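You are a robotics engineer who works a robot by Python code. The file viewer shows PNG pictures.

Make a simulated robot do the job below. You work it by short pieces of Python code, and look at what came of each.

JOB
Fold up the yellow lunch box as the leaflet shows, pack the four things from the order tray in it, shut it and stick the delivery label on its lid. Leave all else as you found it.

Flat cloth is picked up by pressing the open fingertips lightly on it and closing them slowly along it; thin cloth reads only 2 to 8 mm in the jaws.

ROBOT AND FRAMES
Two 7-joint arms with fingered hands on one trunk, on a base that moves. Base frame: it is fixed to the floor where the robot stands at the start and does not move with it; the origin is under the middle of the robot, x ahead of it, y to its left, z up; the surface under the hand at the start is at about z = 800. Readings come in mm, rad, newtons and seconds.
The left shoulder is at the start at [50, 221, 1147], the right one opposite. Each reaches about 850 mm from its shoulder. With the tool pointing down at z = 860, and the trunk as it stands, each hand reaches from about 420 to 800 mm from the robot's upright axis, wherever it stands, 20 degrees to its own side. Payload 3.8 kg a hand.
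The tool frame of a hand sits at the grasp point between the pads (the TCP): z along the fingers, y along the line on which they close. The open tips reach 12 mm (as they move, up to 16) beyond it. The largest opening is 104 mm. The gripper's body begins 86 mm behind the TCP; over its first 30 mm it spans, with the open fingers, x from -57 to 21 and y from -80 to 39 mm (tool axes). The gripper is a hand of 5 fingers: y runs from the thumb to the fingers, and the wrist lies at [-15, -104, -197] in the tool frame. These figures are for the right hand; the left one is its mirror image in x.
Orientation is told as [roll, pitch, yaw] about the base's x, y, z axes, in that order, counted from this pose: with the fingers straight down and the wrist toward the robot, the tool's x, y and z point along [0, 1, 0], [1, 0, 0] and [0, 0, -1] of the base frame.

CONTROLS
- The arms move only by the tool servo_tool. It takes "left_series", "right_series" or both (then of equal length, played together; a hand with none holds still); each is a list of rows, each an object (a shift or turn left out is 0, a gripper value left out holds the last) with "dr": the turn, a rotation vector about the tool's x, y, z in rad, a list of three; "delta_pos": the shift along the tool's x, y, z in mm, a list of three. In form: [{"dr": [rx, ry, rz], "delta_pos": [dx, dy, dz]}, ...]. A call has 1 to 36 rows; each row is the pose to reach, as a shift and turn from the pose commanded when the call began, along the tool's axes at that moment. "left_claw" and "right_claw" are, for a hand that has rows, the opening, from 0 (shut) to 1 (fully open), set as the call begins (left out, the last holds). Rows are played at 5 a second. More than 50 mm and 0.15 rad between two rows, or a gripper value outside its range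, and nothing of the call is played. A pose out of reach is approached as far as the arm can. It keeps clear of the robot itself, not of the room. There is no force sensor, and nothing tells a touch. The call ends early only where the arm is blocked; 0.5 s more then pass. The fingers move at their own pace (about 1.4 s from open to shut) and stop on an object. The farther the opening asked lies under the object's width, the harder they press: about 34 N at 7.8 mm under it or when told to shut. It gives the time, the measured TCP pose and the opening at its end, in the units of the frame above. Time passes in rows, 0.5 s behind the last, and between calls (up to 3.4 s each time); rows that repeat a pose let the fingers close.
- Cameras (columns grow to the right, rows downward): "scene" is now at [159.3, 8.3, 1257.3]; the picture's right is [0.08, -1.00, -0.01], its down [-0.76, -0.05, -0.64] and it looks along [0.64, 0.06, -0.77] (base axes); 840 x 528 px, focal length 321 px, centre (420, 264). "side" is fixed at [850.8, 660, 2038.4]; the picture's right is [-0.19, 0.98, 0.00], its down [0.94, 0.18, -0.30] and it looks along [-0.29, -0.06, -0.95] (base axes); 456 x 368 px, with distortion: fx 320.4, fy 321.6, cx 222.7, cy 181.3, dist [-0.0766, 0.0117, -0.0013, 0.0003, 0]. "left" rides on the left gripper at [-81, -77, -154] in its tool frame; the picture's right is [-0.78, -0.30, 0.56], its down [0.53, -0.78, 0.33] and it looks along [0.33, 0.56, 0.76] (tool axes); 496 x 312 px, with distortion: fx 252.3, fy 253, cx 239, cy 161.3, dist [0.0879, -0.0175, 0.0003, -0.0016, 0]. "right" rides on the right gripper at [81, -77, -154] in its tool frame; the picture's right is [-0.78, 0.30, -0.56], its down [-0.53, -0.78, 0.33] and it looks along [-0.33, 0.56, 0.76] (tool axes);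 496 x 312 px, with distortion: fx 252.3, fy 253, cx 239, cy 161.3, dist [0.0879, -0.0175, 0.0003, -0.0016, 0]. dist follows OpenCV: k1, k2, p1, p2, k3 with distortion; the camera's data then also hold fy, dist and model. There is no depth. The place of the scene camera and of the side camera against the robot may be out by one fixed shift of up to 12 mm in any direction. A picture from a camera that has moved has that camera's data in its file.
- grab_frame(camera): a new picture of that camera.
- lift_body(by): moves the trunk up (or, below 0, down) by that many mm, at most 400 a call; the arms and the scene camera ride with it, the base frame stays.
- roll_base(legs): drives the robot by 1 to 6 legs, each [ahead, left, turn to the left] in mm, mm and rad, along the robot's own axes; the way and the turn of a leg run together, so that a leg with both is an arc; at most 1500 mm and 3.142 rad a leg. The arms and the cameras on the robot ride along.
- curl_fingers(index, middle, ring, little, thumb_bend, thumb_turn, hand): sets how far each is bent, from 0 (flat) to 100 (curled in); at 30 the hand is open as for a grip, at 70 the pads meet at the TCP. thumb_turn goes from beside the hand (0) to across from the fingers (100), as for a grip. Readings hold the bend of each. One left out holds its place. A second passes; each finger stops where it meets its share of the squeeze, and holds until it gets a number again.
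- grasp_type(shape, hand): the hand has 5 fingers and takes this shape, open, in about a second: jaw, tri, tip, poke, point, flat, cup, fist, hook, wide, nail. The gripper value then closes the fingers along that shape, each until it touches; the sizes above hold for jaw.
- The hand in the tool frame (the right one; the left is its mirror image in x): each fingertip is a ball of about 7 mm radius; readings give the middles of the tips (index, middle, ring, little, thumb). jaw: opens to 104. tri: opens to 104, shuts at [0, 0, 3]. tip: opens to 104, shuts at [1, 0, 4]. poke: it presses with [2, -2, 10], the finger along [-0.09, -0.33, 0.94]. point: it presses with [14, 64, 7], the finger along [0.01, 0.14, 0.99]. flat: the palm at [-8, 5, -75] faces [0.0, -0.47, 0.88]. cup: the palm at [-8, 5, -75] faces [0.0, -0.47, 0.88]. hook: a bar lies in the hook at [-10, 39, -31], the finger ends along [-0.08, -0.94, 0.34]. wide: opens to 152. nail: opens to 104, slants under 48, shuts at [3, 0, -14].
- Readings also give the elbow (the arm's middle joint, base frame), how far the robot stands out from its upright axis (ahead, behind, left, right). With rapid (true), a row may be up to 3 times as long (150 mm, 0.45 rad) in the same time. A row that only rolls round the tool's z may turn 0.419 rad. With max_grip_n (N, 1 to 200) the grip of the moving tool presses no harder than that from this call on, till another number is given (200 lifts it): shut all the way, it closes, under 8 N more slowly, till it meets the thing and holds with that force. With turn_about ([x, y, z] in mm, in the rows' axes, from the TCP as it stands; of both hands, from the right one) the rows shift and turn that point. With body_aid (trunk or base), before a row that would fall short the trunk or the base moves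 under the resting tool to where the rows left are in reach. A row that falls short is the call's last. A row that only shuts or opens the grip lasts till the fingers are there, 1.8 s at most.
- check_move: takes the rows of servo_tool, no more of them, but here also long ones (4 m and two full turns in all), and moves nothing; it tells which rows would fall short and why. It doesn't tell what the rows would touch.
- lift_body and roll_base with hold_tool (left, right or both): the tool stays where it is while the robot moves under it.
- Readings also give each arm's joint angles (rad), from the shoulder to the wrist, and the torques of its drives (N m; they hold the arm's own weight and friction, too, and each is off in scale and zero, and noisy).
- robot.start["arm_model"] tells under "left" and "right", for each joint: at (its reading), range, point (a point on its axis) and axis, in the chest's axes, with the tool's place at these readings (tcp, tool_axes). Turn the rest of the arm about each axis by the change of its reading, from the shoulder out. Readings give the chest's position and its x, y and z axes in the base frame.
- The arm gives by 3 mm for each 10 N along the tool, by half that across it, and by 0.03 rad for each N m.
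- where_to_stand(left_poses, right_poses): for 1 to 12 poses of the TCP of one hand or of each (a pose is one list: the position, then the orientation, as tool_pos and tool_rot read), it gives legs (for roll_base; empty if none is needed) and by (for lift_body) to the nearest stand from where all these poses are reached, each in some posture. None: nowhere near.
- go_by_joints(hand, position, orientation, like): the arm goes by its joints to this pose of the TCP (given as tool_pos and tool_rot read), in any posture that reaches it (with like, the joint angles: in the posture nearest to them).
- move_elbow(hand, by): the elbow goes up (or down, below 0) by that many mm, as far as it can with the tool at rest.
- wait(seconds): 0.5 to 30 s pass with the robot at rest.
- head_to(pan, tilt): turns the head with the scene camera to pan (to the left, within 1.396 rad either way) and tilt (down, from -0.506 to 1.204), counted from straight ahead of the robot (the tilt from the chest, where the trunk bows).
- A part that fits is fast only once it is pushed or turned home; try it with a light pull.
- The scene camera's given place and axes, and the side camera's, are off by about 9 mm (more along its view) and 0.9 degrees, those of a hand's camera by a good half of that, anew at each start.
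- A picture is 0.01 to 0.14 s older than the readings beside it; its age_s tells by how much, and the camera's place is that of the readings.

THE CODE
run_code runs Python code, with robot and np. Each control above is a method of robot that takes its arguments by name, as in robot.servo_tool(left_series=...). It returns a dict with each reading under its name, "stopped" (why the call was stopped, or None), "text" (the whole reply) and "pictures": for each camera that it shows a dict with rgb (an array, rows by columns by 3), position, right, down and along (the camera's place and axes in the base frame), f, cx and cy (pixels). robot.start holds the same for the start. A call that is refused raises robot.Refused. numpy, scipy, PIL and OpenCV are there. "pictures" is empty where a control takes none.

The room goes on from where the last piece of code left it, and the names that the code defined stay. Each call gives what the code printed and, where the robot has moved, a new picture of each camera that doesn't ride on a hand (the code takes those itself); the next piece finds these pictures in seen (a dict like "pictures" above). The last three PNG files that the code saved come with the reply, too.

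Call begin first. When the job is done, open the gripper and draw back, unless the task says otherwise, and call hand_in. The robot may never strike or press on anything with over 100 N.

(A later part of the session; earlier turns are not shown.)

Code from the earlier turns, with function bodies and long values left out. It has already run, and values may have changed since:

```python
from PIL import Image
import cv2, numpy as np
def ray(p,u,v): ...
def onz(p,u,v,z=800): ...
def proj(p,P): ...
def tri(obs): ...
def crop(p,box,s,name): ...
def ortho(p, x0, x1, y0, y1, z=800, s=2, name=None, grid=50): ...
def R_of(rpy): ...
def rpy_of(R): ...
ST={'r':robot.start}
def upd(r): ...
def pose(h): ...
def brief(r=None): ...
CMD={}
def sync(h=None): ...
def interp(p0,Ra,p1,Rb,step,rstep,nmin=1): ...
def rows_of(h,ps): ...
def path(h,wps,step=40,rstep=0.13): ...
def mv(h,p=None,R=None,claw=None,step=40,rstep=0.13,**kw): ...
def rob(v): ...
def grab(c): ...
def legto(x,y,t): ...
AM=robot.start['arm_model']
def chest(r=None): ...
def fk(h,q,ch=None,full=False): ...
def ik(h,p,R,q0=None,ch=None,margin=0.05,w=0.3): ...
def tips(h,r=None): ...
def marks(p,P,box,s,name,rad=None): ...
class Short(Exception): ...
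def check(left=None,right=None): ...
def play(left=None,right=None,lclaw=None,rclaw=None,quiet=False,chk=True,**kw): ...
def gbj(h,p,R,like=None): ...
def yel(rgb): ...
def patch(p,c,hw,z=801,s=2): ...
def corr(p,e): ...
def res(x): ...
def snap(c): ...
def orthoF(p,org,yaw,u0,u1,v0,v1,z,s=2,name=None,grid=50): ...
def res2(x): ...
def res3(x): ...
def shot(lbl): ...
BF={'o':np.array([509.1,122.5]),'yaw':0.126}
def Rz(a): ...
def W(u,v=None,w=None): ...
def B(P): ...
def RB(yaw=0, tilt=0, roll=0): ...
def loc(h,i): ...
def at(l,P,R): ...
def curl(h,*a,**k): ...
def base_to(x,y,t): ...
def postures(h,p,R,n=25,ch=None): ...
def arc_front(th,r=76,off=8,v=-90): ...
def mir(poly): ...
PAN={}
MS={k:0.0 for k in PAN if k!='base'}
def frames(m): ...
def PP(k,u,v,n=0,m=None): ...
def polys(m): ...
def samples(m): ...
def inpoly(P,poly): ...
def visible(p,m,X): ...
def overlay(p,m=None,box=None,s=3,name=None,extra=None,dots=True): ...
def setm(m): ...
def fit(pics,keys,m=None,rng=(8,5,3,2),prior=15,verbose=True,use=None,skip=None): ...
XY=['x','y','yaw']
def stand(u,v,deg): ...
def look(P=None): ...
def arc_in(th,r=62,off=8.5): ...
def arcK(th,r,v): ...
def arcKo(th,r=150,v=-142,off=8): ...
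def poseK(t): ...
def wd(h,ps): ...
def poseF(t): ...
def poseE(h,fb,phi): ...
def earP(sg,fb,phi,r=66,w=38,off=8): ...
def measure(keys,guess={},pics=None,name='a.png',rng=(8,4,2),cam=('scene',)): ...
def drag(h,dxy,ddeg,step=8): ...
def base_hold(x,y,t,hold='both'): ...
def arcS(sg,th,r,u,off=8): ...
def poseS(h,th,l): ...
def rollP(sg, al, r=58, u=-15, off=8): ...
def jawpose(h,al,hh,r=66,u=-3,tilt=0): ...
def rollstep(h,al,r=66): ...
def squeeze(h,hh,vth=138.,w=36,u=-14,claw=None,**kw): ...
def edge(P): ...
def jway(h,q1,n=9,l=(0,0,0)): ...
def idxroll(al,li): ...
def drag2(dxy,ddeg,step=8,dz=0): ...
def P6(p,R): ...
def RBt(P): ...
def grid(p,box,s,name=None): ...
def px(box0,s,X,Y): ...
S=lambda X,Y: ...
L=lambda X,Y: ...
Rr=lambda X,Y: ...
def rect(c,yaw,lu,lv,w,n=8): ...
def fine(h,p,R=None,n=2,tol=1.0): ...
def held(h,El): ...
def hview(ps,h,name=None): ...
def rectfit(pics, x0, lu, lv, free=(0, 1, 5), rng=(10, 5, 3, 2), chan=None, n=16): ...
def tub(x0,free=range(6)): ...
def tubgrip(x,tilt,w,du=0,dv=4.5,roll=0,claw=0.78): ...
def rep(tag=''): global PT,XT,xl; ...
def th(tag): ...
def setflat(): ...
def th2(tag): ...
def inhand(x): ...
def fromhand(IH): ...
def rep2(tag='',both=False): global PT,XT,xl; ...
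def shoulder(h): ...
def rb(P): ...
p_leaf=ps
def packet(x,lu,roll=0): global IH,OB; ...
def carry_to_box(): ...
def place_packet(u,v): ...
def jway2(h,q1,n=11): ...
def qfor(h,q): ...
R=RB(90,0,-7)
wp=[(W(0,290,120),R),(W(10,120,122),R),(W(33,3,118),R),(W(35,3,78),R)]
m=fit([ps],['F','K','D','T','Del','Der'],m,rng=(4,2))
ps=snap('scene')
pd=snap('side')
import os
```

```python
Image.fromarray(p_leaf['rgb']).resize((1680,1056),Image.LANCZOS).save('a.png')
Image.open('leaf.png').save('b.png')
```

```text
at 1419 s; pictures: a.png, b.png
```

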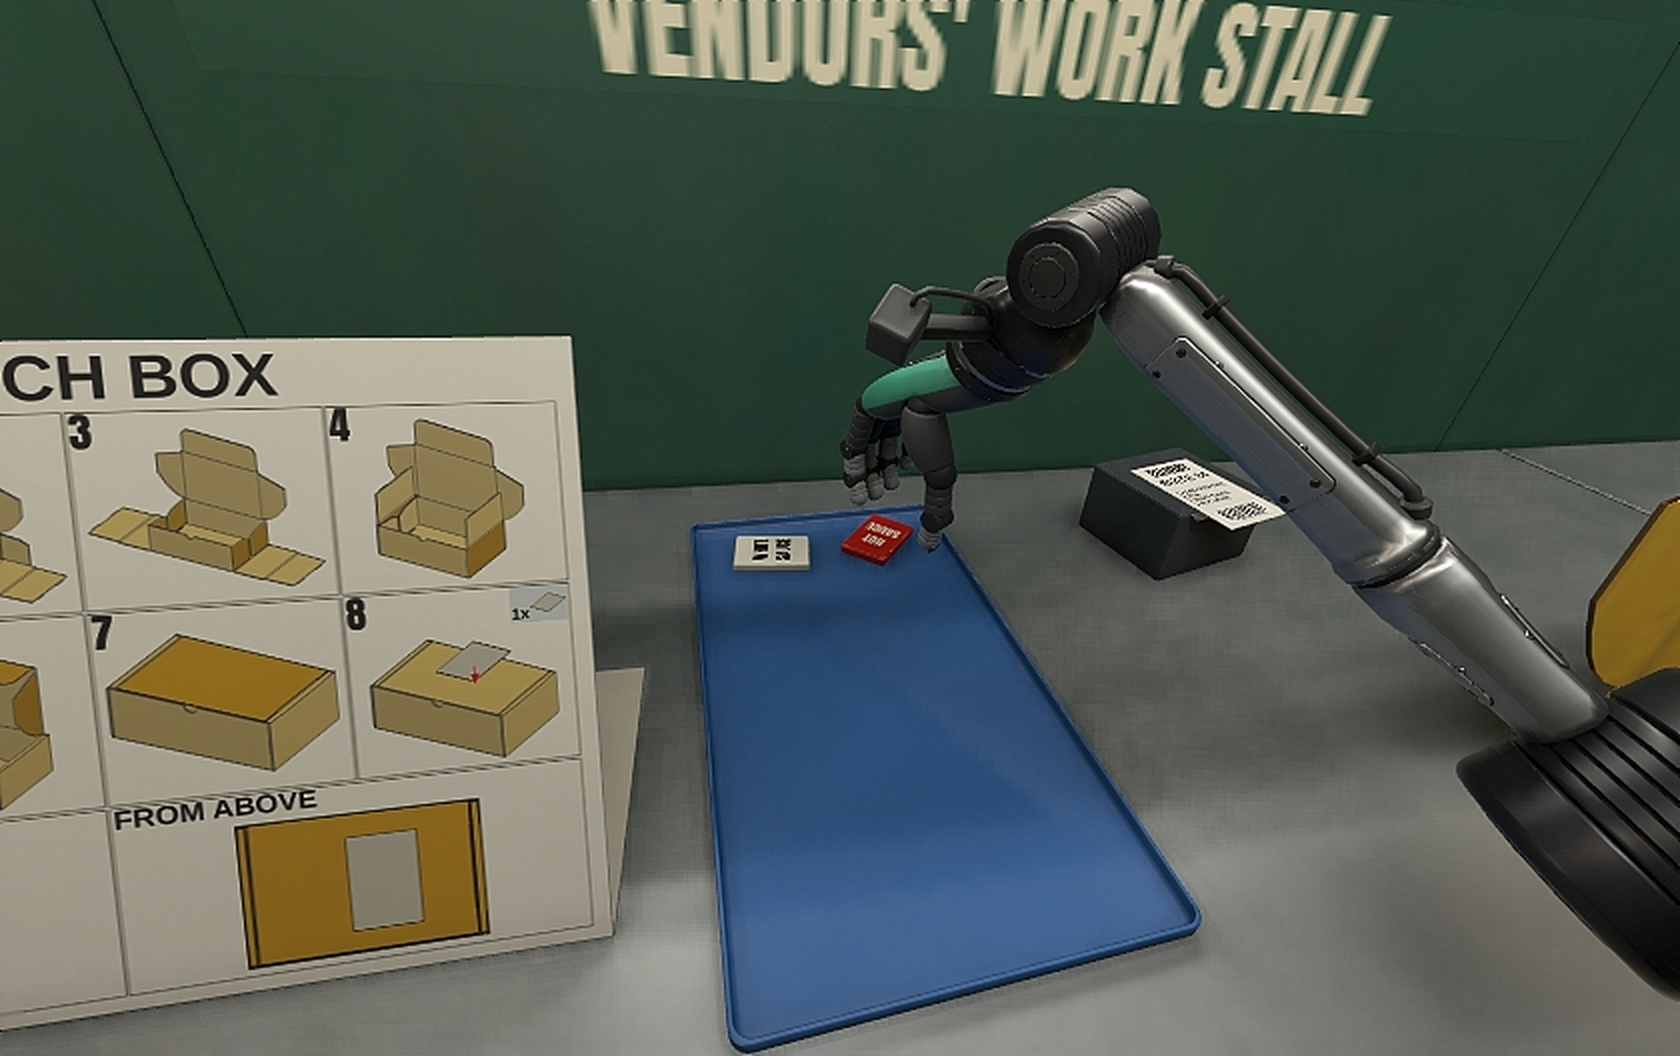

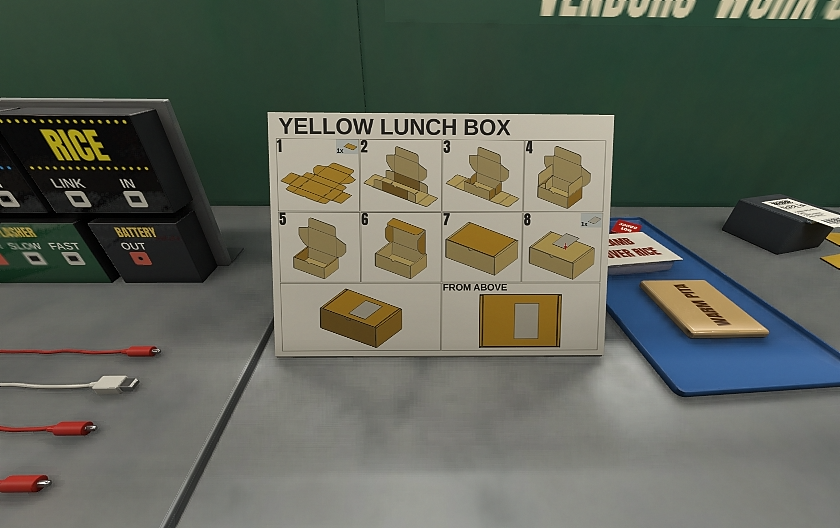

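```python
m=fit([ps,pd],XY+['F','K','D','T','Del','Der'],m); setm(m)
print(ST['r']['left_fingertips'],ST['r']['right_fingertips'],ST['r']['left_bend'])
def lidP(h,v,n=0,m=None): return PP('D',173.5+h,v,n,m)
def flapP(s,h,r,n,th,m=None):
    k='Del' if s>0 else 'Der'
    return PP(k,173.5+h,s*(118+r),n,dict(m or MS,**{k:th}))
def tuckP(r,v,n,th,m=None): return PP('T',337+r,v,n,dict(m or MS,T=th))
for th in (0,45,90,128): print(th,B(flapP(1,95,62,-9,th)).round(1),B(flapP(-1,95,62,-9,th)).round(1))
print(B(lidP(0,0)),B(lidP(115,104,9)),B(lidP(163.5,0)),B(tuckP(82,0,0,MS['T'])))
IL=loc('left',0); IR=loc('right',0)
def fyaw(th): return float(np.interp(th,[0,50,130],[85,85,50]))
def flap_pose(s,th,r=62,h=95,n=-9,tilt=25,m=None):
    return at(IL if s>0 else IR,flapP(s,h,r,n,th,m),RB(-s*fyaw(th),tilt))
pl=[flap_pose(1,th) for th in (-10,0,30,60,75,100,128)]
pr=[at(IR,lidP(115,104,n),RB(35,45)) for n in (60,9)]
print(wd('left',pl),wd('right',pr))
for p,R in pl: print(B(p).round(),[np.round(x,2) for x in ik('left',p,R)])
for p,R in pr: print(B(p).round(),[np.round(x,2) for x in ik('right',p,R)])
print(AM['left']['range'])
```

```text
{'x': 517.4, 'y': 112.9, 'yaw': 13.9, 'F': 86.6, 'K': 88.1, 'D': -2.0, 'T': 1.7, 'Del': -1.1, 'Der': 1.5} med 0.34
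[[-13.6, 62.9, 0.2], [10.0, -7.2, -58.6], [25.4, -10.1, -62.4], [36.9, -10.4, -66.0], [-16.1, 30.7, -27.0]] [[14.0, 62.3, -0.5], [-9.4, -7.1, -58.2], [-24.7, -9.7, -63.1], [-37.0, -9.1, -66.9], [18.3, 30.5, -27.9]] [29.0, 100.0, 100.0, 100.0, 98.0, 87.0]
0 [103.5 180.  184.1] [ 103.5 -180.   184.1]
45 [ 57.1 168.2 187.3] [  57.1 -168.2  187.3]
90 [ 32.7 127.  189. ] [  32.7 -127.   189. ]
128 [ 40.3  86.9 188.5] [ 40.3 -86.9 188.5]
[88. -0. 90.] [ 86.9 104.  205.3] [ 99.3  -0.  253.1] [102.5  -0.  335. ]
[569, 560, 528, 480, 441, 383, 334] [316, 360]
[123. 236. 157.] [array([-1.1,  2.2,  1.1,  1.2,  2.8, -1.1, -1.5]), np.float64(29.12)]
[112. 238. 158.] [array([-1.1,  2.2,  1.1,  1.3,  2.8, -1.1, -1.6]), np.float64(25.09)]
[ 80. 234. 160.] [array([-1.1,  2.1,  1.1,  1.4,  2.8, -1.1, -1.6]), np.float64(13.11)]
[ 50. 215. 162.] [array([-1.1,  2. ,  1.1,  1.6,  2.8, -1. , -1.5]), np.float64(0.0)]
[ 35. 201. 162.] [array([-1.1,  1.9,  1.1,  1.8,  2.7, -0.8, -1.3]), np.float64(0.0)]
[ 18. 173. 163.] [array([-1.1,  1.8,  1.2,  2. ,  2.4, -0.6, -1. ]), np.float64(0.0)]
[ 15. 140. 162.] [array([-1. ,  1.8,  1.1,  2.2,  1.7, -0.4, -0.2]), np.float64(0.0)]
[  8.  67. 164.] [array([ 0.2,  0.1, -0.6,  2.3,  0.1, -0.9,  0. ]), np.float64(0.01)]
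[ 59.  67. 161.] [array([ 0.3,  0. , -0.5,  2.1,  0.2, -0.8, -0.1]), np.float64(0.01)]
[[-1.15192, 2.96706], [-0.40143, 2.56563], [-2.56563, 2.56563], [0.03491, 2.51327], [-2.86234, 2.86234], [-2.00713, 2.00713], [-3.00197, 3.00197]]
at 1419 s; pictures: none, as the robot has not moved
```

```python
play(left=path('left',[W(-170,330,240)]),right=path('right',[W(-160,-260,230)]),quiet=True)
stand(-410,0,0); look(W(60,0,130))
for yw,tl in ((85,25),(75,25),(75,40),(85,45),(65,15)):
    p,R=at(IL,flapP(1,95,62,-9,-10),RB(-yw,tl))
    print(yw,tl,wd('left',[(p,R)]),postures('left',p,R,n=12)[:4])
print(ST['r']['left_joint angles'],ST['r']['right_joint angles'])
```

```text
base [119.1, 21.3, 0.243] None
85 25 [511] [(0.76, [1.51, 1.12, -1.36, 1.41, -0.61, 1.25, 1.74], [207.0, 526.0, 1098.0]), (0.65, [1.15, 1.04, -0.84, 1.41, -0.87, 1.36, 1.87], [211.0, 516.0, 1050.0]), (0.36, [0.87, 0.72, -0.22, 1.41, 1.84, -1.65, -1.12], [238.0, 469.0, 974.0]), (0.16, [0.84, 0.5, 0.04, 1.41, 1.58, -1.85, -1.09], [266.0, 427.0, 945.0])]
75 25 [472] [(0.9, [1.47, 1.26, -1.34, 1.61, -0.65, 1.03, 1.86], [168.0, 536.0, 1102.0]), (0.87, [1.03, 1.18, -0.78, 1.61, -0.87, 1.14, 1.99], [169.0, 528.0, 1057.0]), (0.6, [0.72, 0.87, -0.21, 1.61, 1.89, -1.41, -1.0], [191.0, 490.0, 977.0]), (0.33, [0.69, 0.56, 0.08, 1.61, 1.59, -1.68, -0.95], [228.0, 435.0, 928.0])]
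75 40 [484] [(0.96, [1.26, 1.26, -1.27, 1.55, -0.31, 1.01, 1.54], [162.0, 534.0, 1081.0]), (0.94, [0.88, 1.17, -0.77, 1.55, -0.55, 1.07, 1.68], [159.0, 525.0, 1041.0]), (0.57, [0.56, 0.67, 0.01, 1.55, 1.93, -1.44, -1.14], [190.0, 450.0, 926.0]), (0.46, [0.57, 0.54, 0.12, 1.55, 1.8, -1.55, -1.11], [206.0, 426.0, 909.0])]
85 45 [531] [(0.73, [1.26, 1.08, -1.24, 1.29, -0.28, 1.28, 1.45], [207.0, 520.0, 1060.0]), (0.67, [0.98, 0.99, -0.8, 1.29, -0.54, 1.34, 1.59], [205.0, 507.0, 1020.0]), (0.29, [0.72, 0.49, 0.07, 1.29, 1.86, -1.72, -1.25], [245.0, 419.0, 924.0]), (0.28, [0.72, 0.48, 0.08, 1.29, 1.86, -1.73, -1.25], [246.0, 418.0, 923.0])]
65 15 [431] [(0.71, [1.54, 1.34, -1.34, 1.8, -0.96, 0.95, 2.27], [148.0, 539.0, 1114.0]), (0.64, [1.01, 1.24, -0.71, 1.8, -1.14, 1.08, 2.36], [153.0, 533.0, 1069.0]), (0.63, [0.7, 0.94, -0.19, 1.8, 1.69, -1.38, -0.69], [178.0, 499.0, 988.0]), (0.38, [0.66, 0.66, 0.03, 1.8, 1.46, -1.63, -0.69], [211.0, 453.0, 937.0])]
[-0.572, 0.93, 1.379, 2.403, 1.995, -1.511, -0.398] [0.038, 0.993, 0.709, 2.342, 1.983, -1.658, -0.511]
at 1422 s; pictures: scene, side
```

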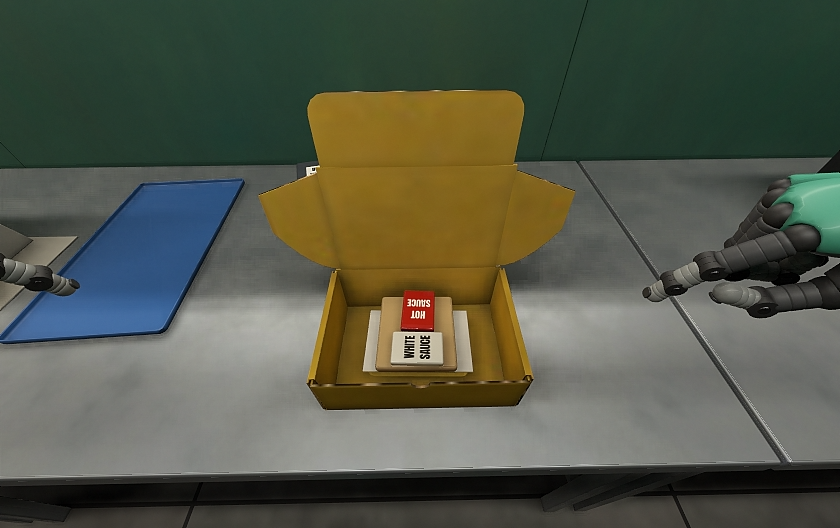

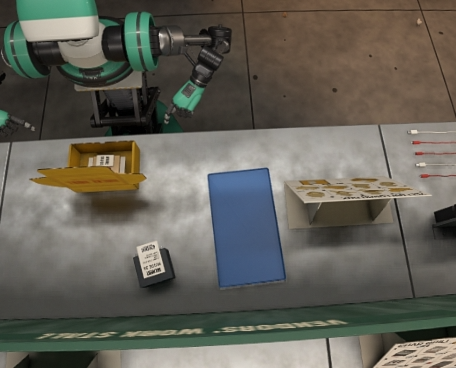

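```python
def refit(keys=('F','K','D','T','Del','Der'),hand=(),m0=None,xy=True,rng=(8,5,3,2),**k):
    global ps,pd,pics
    ps=snap('scene'); pd=snap('side'); pics=[ps,pd]+[snap(c) for c in hand]
    return fit(pics,(XY if xy else [])+list(keys),m0 or MS,rng=rng,**k)
m=refit(); setm(m)
def fyaw(th): return float(np.interp(th,[0,50,130],[78,78,50]))
p,R=flap_pose(1,0,r=140,n=-25)
print(B(p),B(pose('left')[0]),B(ST['r']['left_elbow']))
pl=path('left',[(W(0,330,230),RB(-65,20)),(p+np.array([0,0,30]),R)])
print(check(left=pl))
q=np.array(ST['r']['left_joint angles'])
for a,A in pl: q,e=ik('left',a,A,q); print(q.round(2),round(e,1))
```

```text
{'x': 517.0, 'y': 112.8, 'yaw': 13.9, 'F': 86.5, 'K': 88.0, 'D': -2.3, 'T': 2.4, 'Del': -0.7, 'Der': 1.5} med 0.35
[121.4 316.7 156.4] [-107.8  334.3  242.2] [-449.   476.6  208.8]
(True, 'every row is in reach')
[-0.6  1.   1.3  2.3  2.  -1.4 -0.5] 0.0
[-0.6  1.1  1.2  2.2  2.1 -1.4 -0.6] 0.0
[-0.5  1.2  1.1  2.1  2.2 -1.3 -0.8] 0.0
[-0.5  1.3  1.   1.9  2.3 -1.3 -0.9] 0.0
[-0.6  1.5  0.9  1.8  2.4 -1.2 -1.1] 0.0
[-0.6  1.6  0.8  1.7  2.6 -1.2 -1.3] 0.0
[-0.8  1.8  0.8  1.5  2.8 -1.2 -1.5] 0.0
[-1.1  1.9  1.1  1.3  2.8 -1.3 -1.5] 0.0
at 1422 s; pictures: scene, side
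```

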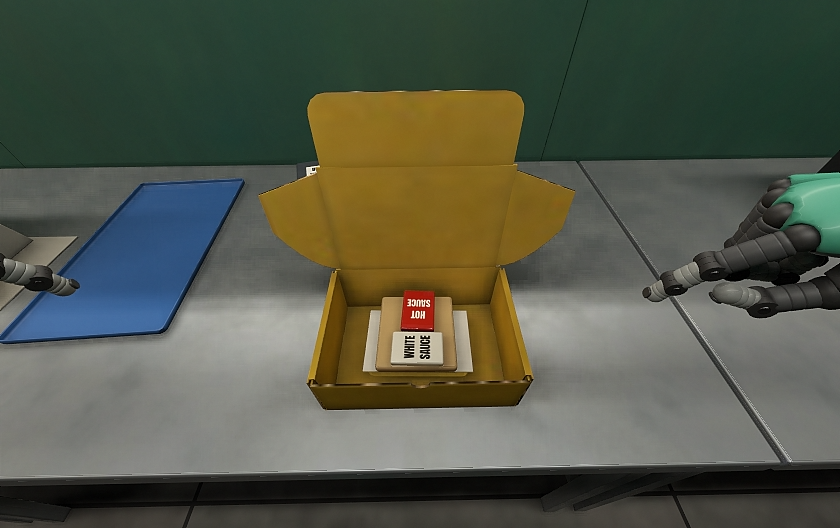

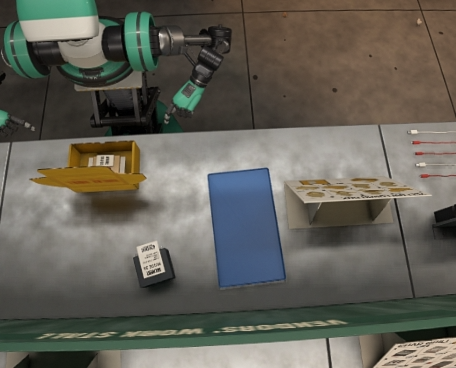

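```python
pA,RA=W(-30,330,250),RB(-65,25)
qa,e=ik('left',pA,RA,[0.5,0.87,-0.0,1.9,1.89,-1.41,-0.8]); print(qa.round(2),e)
print(jway2('left',qa,7))
pB,RBb=W(-110,-120,230),RB(40,45)
print(postures('right',pB,RBb,n=12)[:6])
qb,e=ik('right',pB,RBb,[0.3,0.6,-0.1,2.2,1.2,-1.2,-0.4]); print(qb.round(2),e)
pC=[at(IR,lidP(115,104,n),RB(35,45)) for n in (80,9)]
print(wd('right',pC+[(pB,RBb)]))
for a,A in pC: print(postures('right',a,A,n=12)[:5])
```

```text
[ 0.2  0.8  0.7  2.   1.9 -1.7 -0.7] 0.0005039829430036057
[[-110.  333.  243. -253.  352.  392. -449.  477.  210.]
 [ -99.  340.  243. -245.  371.  387. -432.  474.  191.]
 [ -88.  344.  244. -236.  389.  382. -412.  470.  175.]
 [ -75.  345.  244. -224.  403.  376. -390.  466.  162.]
 [ -61.  343.  245. -209.  415.  371. -365.  462.  152.]
 [ -46.  338.  247. -192.  423.  366. -339.  457.  146.]
 [ -30.  330.  250. -172.  429.  365. -312.  452.  144.]]
[]
[ 0.3 -0.3  0.7  2.5  1.5 -2.  -0.7] 105.52180553934383
[249, 304, 107]
[]
[(0.2, [1.24, 0.75, -1.47, 2.31, -0.2, -0.94, 1.39], [471.0, -305.0, 1018.0]), (0.2, [0.69, 0.58, -0.97, 2.31, -0.12, -0.87, 0.86], [399.0, -285.0, 911.0]), (0.2, [0.57, 0.51, -0.88, 2.31, -0.09, -0.86, 0.71], [376.0, -272.0, 889.0]), (0.2, [0.38, 0.34, -0.72, 2.31, -0.03, -0.85, 0.42], [325.0, -239.0, 855.0]), (0.2, [0.32, 0.26, -0.67, 2.31, 0.0, -0.85, 0.3], [306.0, -224.0, 846.0])]
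at 1422 s; pictures: none, as the robot has not moved
```

```python
stand(-447,0,0); look(W(60,0,130))
gbj('left',W(-60,330,250),RB(-65,25),like=[0.4,0.85,0.3,2.0,1.9,-1.6,-0.7])
print(B(ST['r']['left_elbow']),B(ST['r']['right_elbow']),B(pose('right')[0]))
m=refit(); setm(m)
p,R=flap_pose(1,0,r=140,n=-25)
pl=path('left',[(p,R),flap_pose(1,0,n=-25)]+[flap_pose(1,t) for t in range(0,80,15)])
print(check(left=pl), wd('left',pl))
pr=path('right',[(W(-130,-130,230),RB(50,30))]+[at(IR,lidP(115,104,n),RB(40,40)) for n in (70,9)])
print(check(right=pr), wd('right',pr))
```

```text
base [81.9, 4.2, 0.238] None
left None [379.8, 419.0, 1050.8] [-0.002, -0.434, -0.89] [-0.185, 1.126, 0.838, 1.983, 2.201, -1.447, -0.834]
[-406.1  491.3  218.3] [-384.8 -477.7  177.8] [-128.8 -261.9  229. ]
{'x': 517.5, 'y': 112.9, 'yaw': 13.9, 'F': 86.4, 'K': 88.1, 'D': -2.3, 'T': 2.3, 'Del': -0.5, 'Der': 1.6} med 0.36
(True, 'every row is in reach') [415, 441, 469, 498, 529, 561, 543, 527, 512, 497, 481, 465, 436, 401]
(False, 'right hand would fall short: row 2, 3, 4, 5, 6, 7, 8, 9, 10, 11, 12 (row 2: joint 4 at its end (1 is at the shoulder); short by 18.0 mm and 0.07 rad; another posture of the arm reaches the last pose; with body_aid the robot looks for a place from which the rows are in reach)') [266, 232, 197, 163, 167, 179, 199, 225, 254, 287, 314, 341]
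at 1426 s; pictures: scene, side
```

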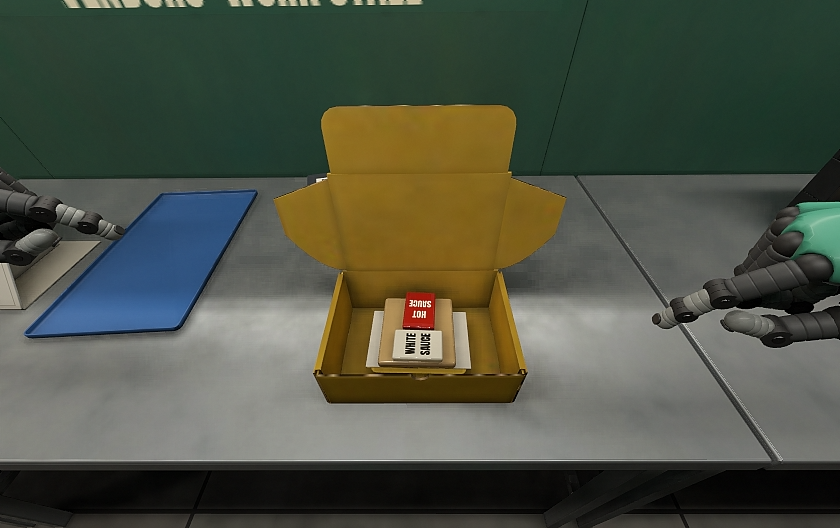

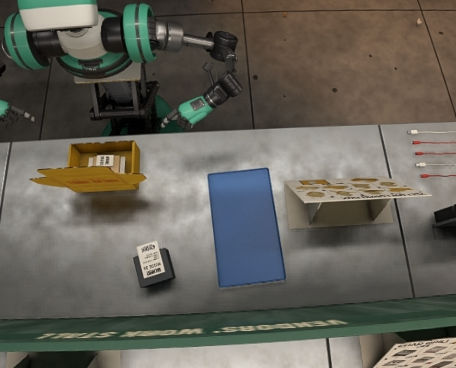

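```python
upd(robot.move_elbow(hand='left',by=-60)); sync(); print(ST['r']['left_joint angles'],B(ST['r']['left_elbow']))
p,R=flap_pose(1,0,r=140,n=-25)
pl=path('left',[(p,R)])
pr=path('right',[at(IR,W(20,-190,215),RB(65,10)),at(IR,W(45,-40,210),RB(45,15)),at(IR,lidP(115,60,45),RB(42,25)),at(IR,lidP(115,100,30),RB(40,38))])
print(wd('right',pr)); print(check(left=pl,right=pr))
play(left=pl,right=pr)
print(B(tips('left')[0]),B(tips('right')[0]),B(ST['r']['left_elbow']),B(ST['r']['right_elbow']))
```

```text
[0.234, 0.88, 0.667, 1.984, 1.97, -1.705, -0.686] [-352.8  454.8  153.7]
[317, 340, 363, 388, 361, 337, 318, 305, 301, 300, 304, 309, 319]
(True, 'every row is in reach')
left [561.3 449.8 957.8] [0.002, -0.439, -1.122] err [2.  0.4 0.8] 0.004 gap 95.9 q [1.01, 0.74, -0.19, 1.08, 1.77, -1.73, -1.26]
right [539.  177.2 970.1] [-0.001, -0.663, 0.944] err [-1.6 -1.   1.5] 0.003 gap 0.0 q [0.75, 0.55, -0.85, 2.27, 0.26, -0.93, 0.59]
[121.7 258.  183.8] [ 64.5  99.5 208.3] [-205.8  410.1  200.2] [-230.3 -357.5  118.3]
at 1431 s; pictures: scene, side
```

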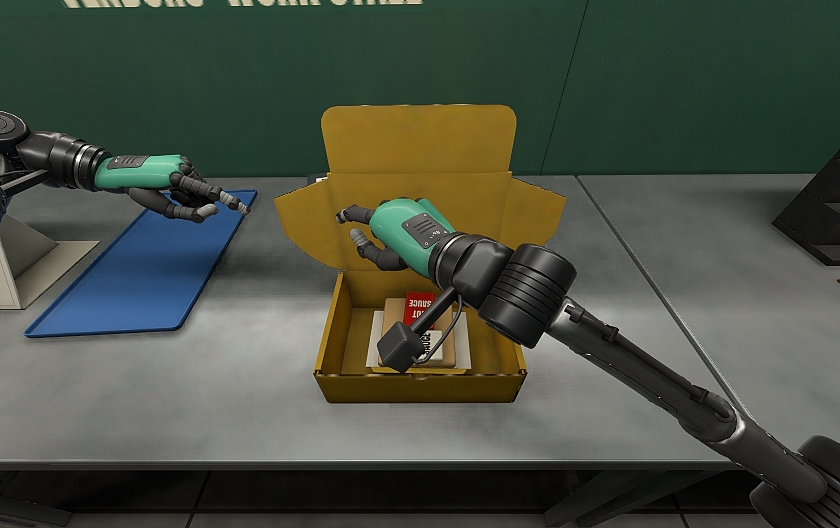

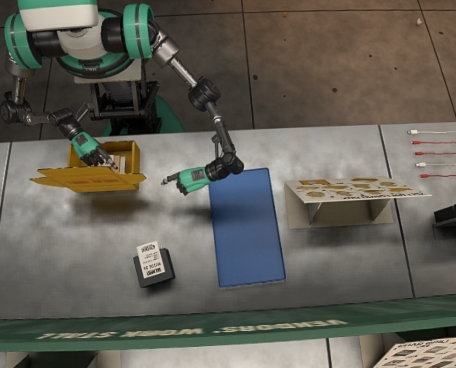

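```python
m=refit(hand=('left','right'),xy=False); 
IL=loc('left',0); IR=loc('right',0)
play(left=path('left',[flap_pose(1,0,n=-22)],step=25),right=path('right',[at(IR,lidP(115,102,9),RB(40,38))],step=10))
play(left=path('left',[flap_pose(1,t) for t in range(0,41,8)],step=10))
m=refit(hand=('left','right'),m0=dict(MS,Del=35))
overlay(ps,m,name='a.png'); overlay(pics[2],m,name='b.png')
```

```text
{'F': 86.6, 'K': 87.7, 'D': -1.6, 'T': 1.2, 'Del': 0.1, 'Der': 2.1} med 0.4
left [576.2 367.9 956.4] [0.002, -0.438, -1.122] err [ 1.1 -5.  -0.8] 0.003 gap 95.9 q [0.9, 0.67, -0.2, 1.35, 1.74, -1.59, -1.08]
right [560.7 185.4 968.5] [-0.001, -0.663, 0.944] err [0.3 0.2 1.4] 0.003 gap 0.0 q [0.79, 0.53, -0.85, 2.18, 0.3, -0.89, 0.57]
left [525.4 349.3 960. ] [0.002, -0.438, -1.122] err [ 1.4 -2.  -1.2] 0.003 gap 95.9 q [0.69, 0.75, -0.08, 1.63, 1.8, -1.55, -0.98]
{'x': 517.1, 'y': 112.7, 'yaw': 13.7, 'F': 87.9, 'K': 86.3, 'D': -0.7, 'T': 3.9, 'Del': 40.4, 'Der': 3.5} med 0.39
at 1434 s; pictures: scene, side, a.png, b.png
```

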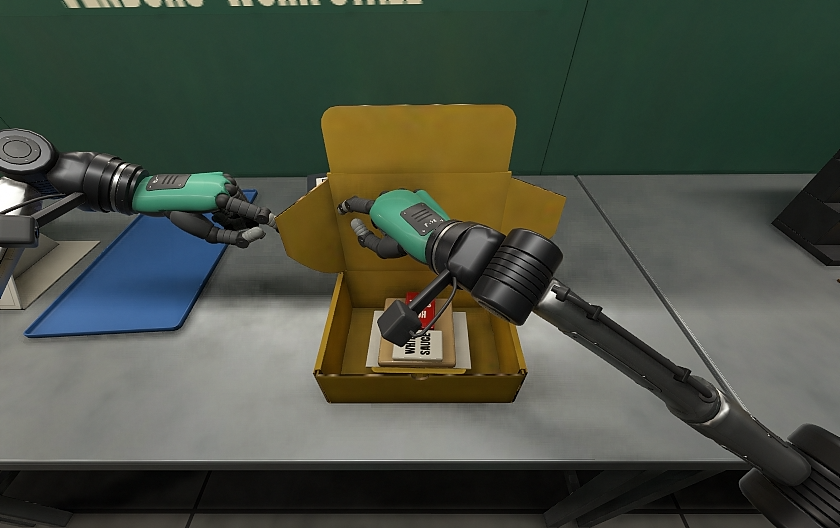

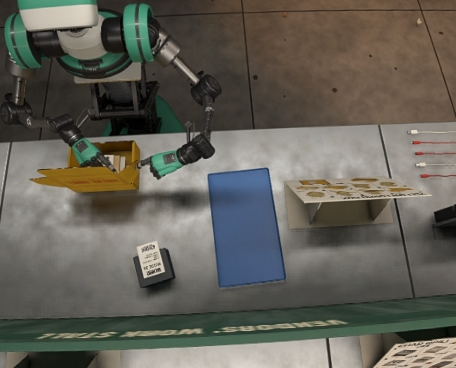

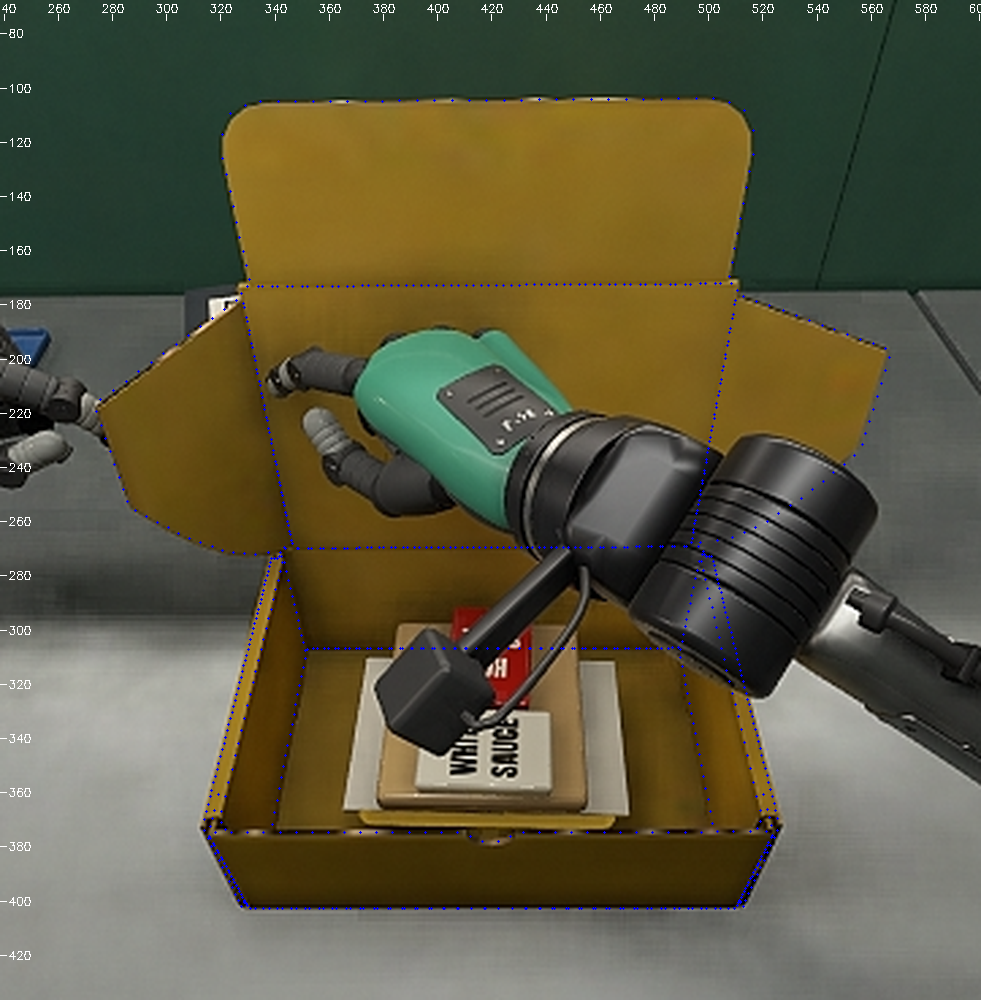

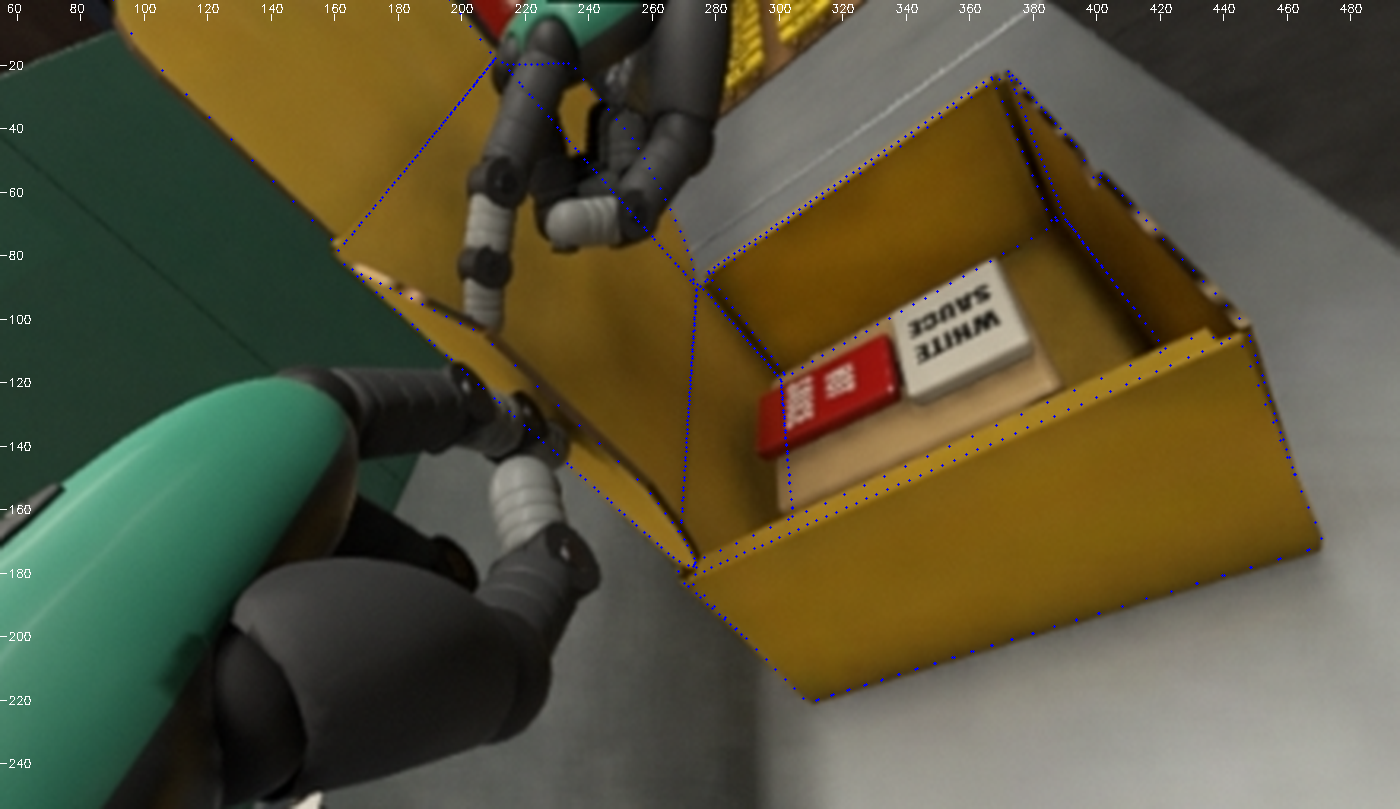

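```python
play(left=path('left',[flap_pose(1,t) for t in range(48,91,7)],step=10))
m=refit(hand=('left','right'),m0=dict(MS,Del=88))
overlay(ps,m,name='a.png'); overlay(pics[2],m,name='b.png')
```

```text
left [490.8 295.2 964. ] [0.003, -0.437, -0.879] err [-2.2 -1.4  0.7] 0.004 gap 0.1 q [0.37, 0.81, 0.06, 2.07, 1.65, -1.27, -0.64]
{'x': 516.8, 'y': 112.9, 'yaw': 14.0, 'F': 88.8, 'K': 87.3, 'D': -2.6, 'T': 3.6, 'Del': 92.2, 'Der': 3.0} med 0.38
at 1436 s; pictures: scene, side, a.png, b.png
```

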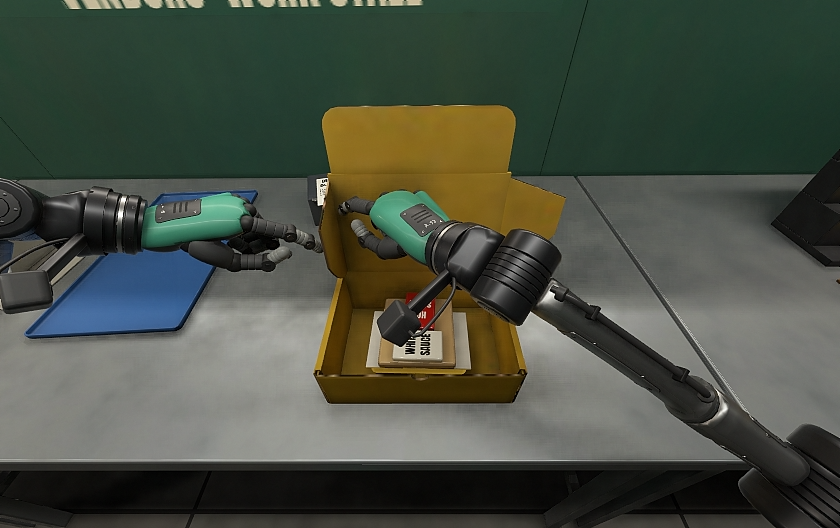

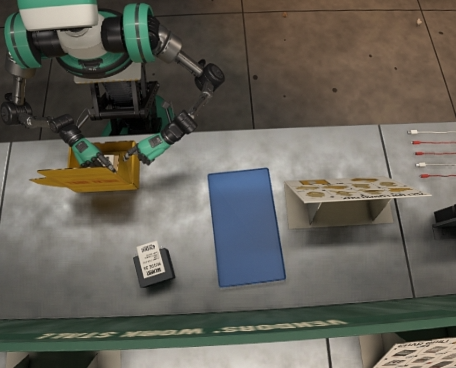

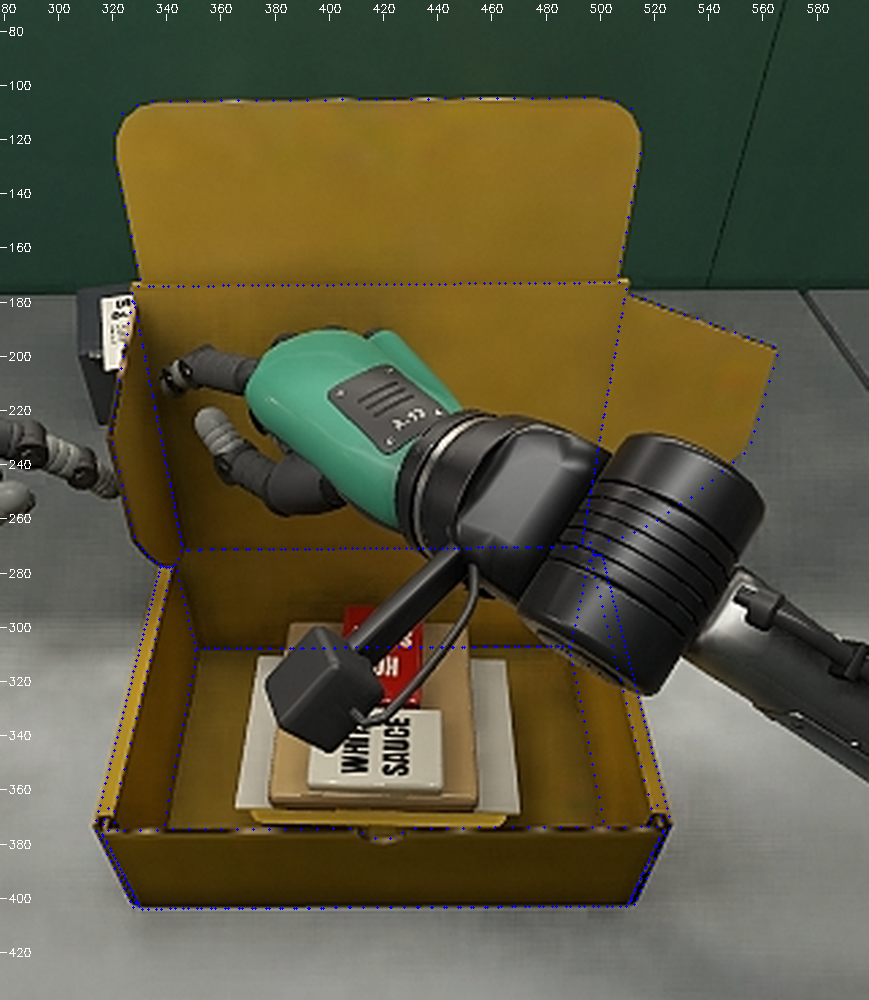

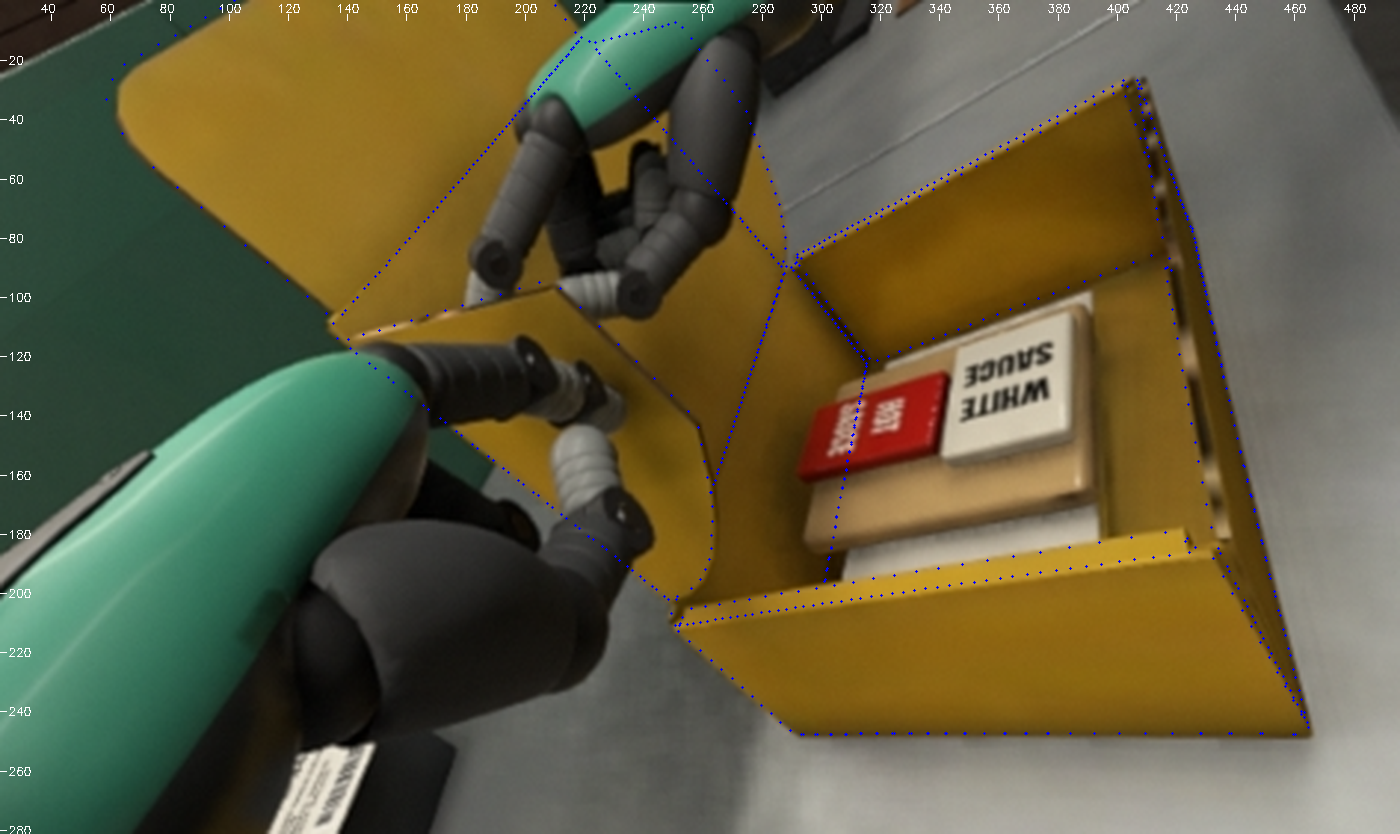

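```python
play(right=path('right',[at(IR,lidP(115,70,35),RB(42,25)),at(IR,W(50,-40,210),RB(45,15))]),quiet=True)
play(left=path('left',[flap_pose(1,t) for t in (96,102,107,112)],step=10))
m=refit(hand=('left','right'),m0=dict(MS,Del=112))
overlay(ps,m,name='a.png')
```

```text
left [491.8 269.7 963.5] [-0.004, -0.436, -0.743] err [-1.2 -0.   0.2] 0.005 gap 0.0 q [0.3, 0.81, 0.05, 2.21, 1.47, -1.16, -0.43]
{'x': 518.1, 'y': 112.4, 'yaw': 14.0, 'F': 86.5, 'K': 88.9, 'D': -4.0, 'T': 1.7, 'Del': 110.4, 'Der': 1.5} med 0.36
at 1438 s; pictures: scene, side, a.png
```

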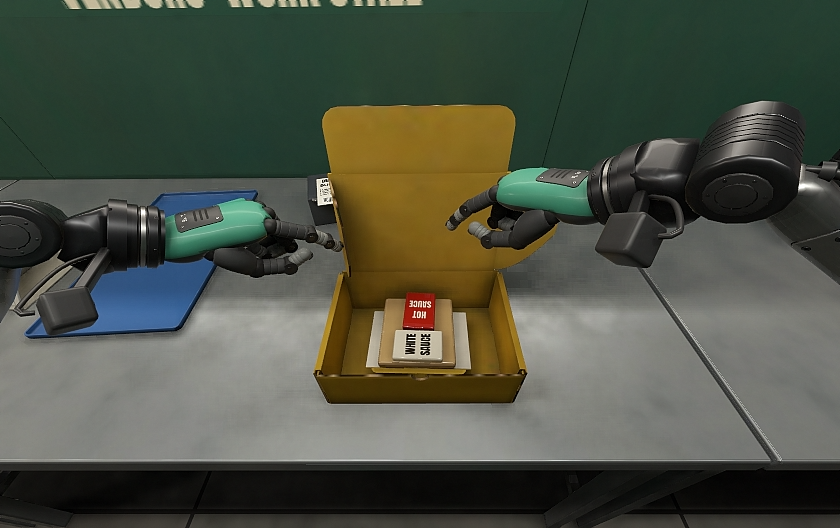

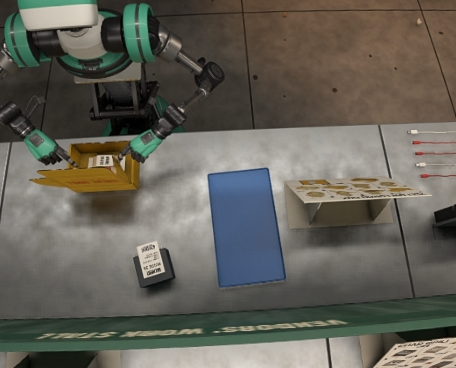

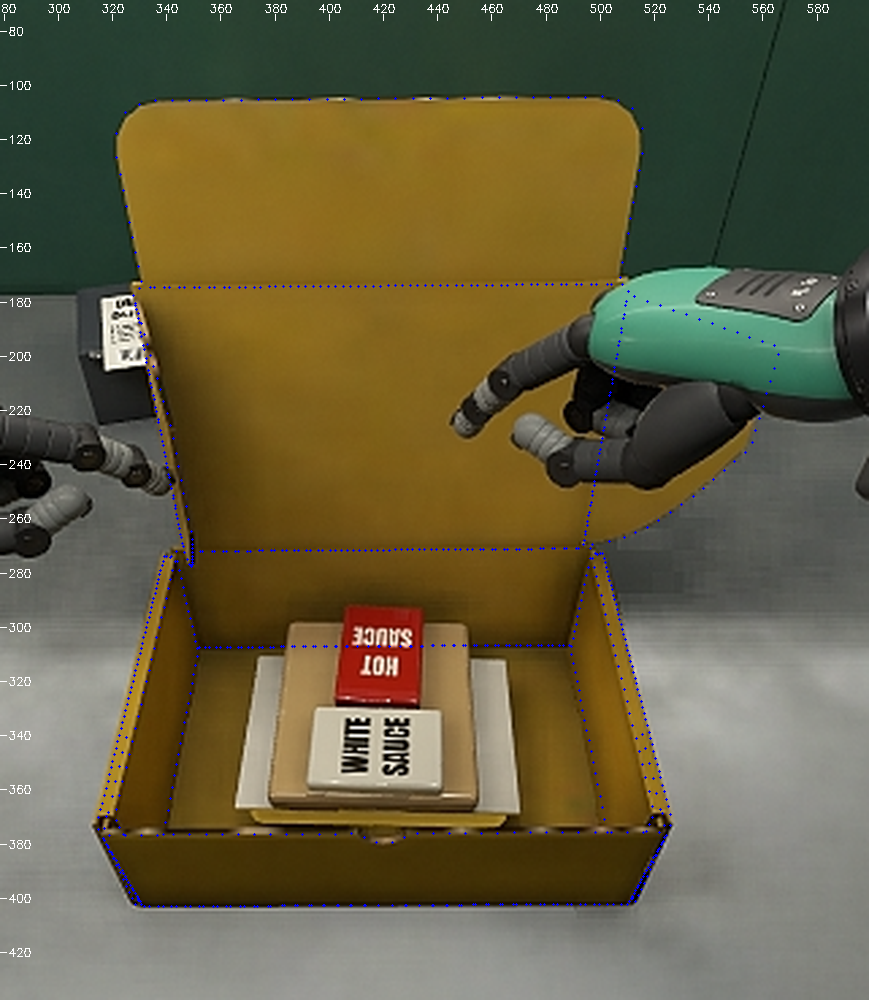

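```python
play(left=path('left',[flap_pose(1,t) for t in (117,122,127)],step=10))
m=refit(hand=('left','right'),m0=dict(MS,Del=125))
play(left=path('left',[flap_pose(1,t) for t in (118,108,98,88,78)]+[flap_pose(1,75,n=-25)],step=12))
m=refit(hand=('left','right'),m0=dict(MS,Del=88))
overlay(ps,m,name='a.png'); overlay(pics[2],m,name='b.png')
```

```text
left [497.6 252.9 963.6] [0.0, -0.433, -0.654] err [-0.5 -0.2  0.8] 0.006 gap 95.9 q [0.31, 0.8, -0.01, 2.29, 1.31, -1.11, -0.27]
{'x': 517.5, 'y': 112.7, 'yaw': 13.9, 'F': 86.7, 'K': 88.4, 'D': -3.9, 'T': 1.8, 'Del': 123.5, 'Der': 1.6} med 0.39
left [498.1 329.4 962.6] [0.001, -0.445, -0.974] err [-0.6 -1.7 -0.1] 0.011 gap 95.9 q [0.46, 0.82, 0.04, 1.9, 1.77, -1.37, -0.81]
{'x': 517.4, 'y': 113.1, 'yaw': 13.9, 'F': 87.5, 'K': 87.2, 'D': -2.2, 'T': 2.3, 'Del': 82.2, 'Der': 3.8} med 0.37
at 1442 s; pictures: scene, side, a.png, b.png
```

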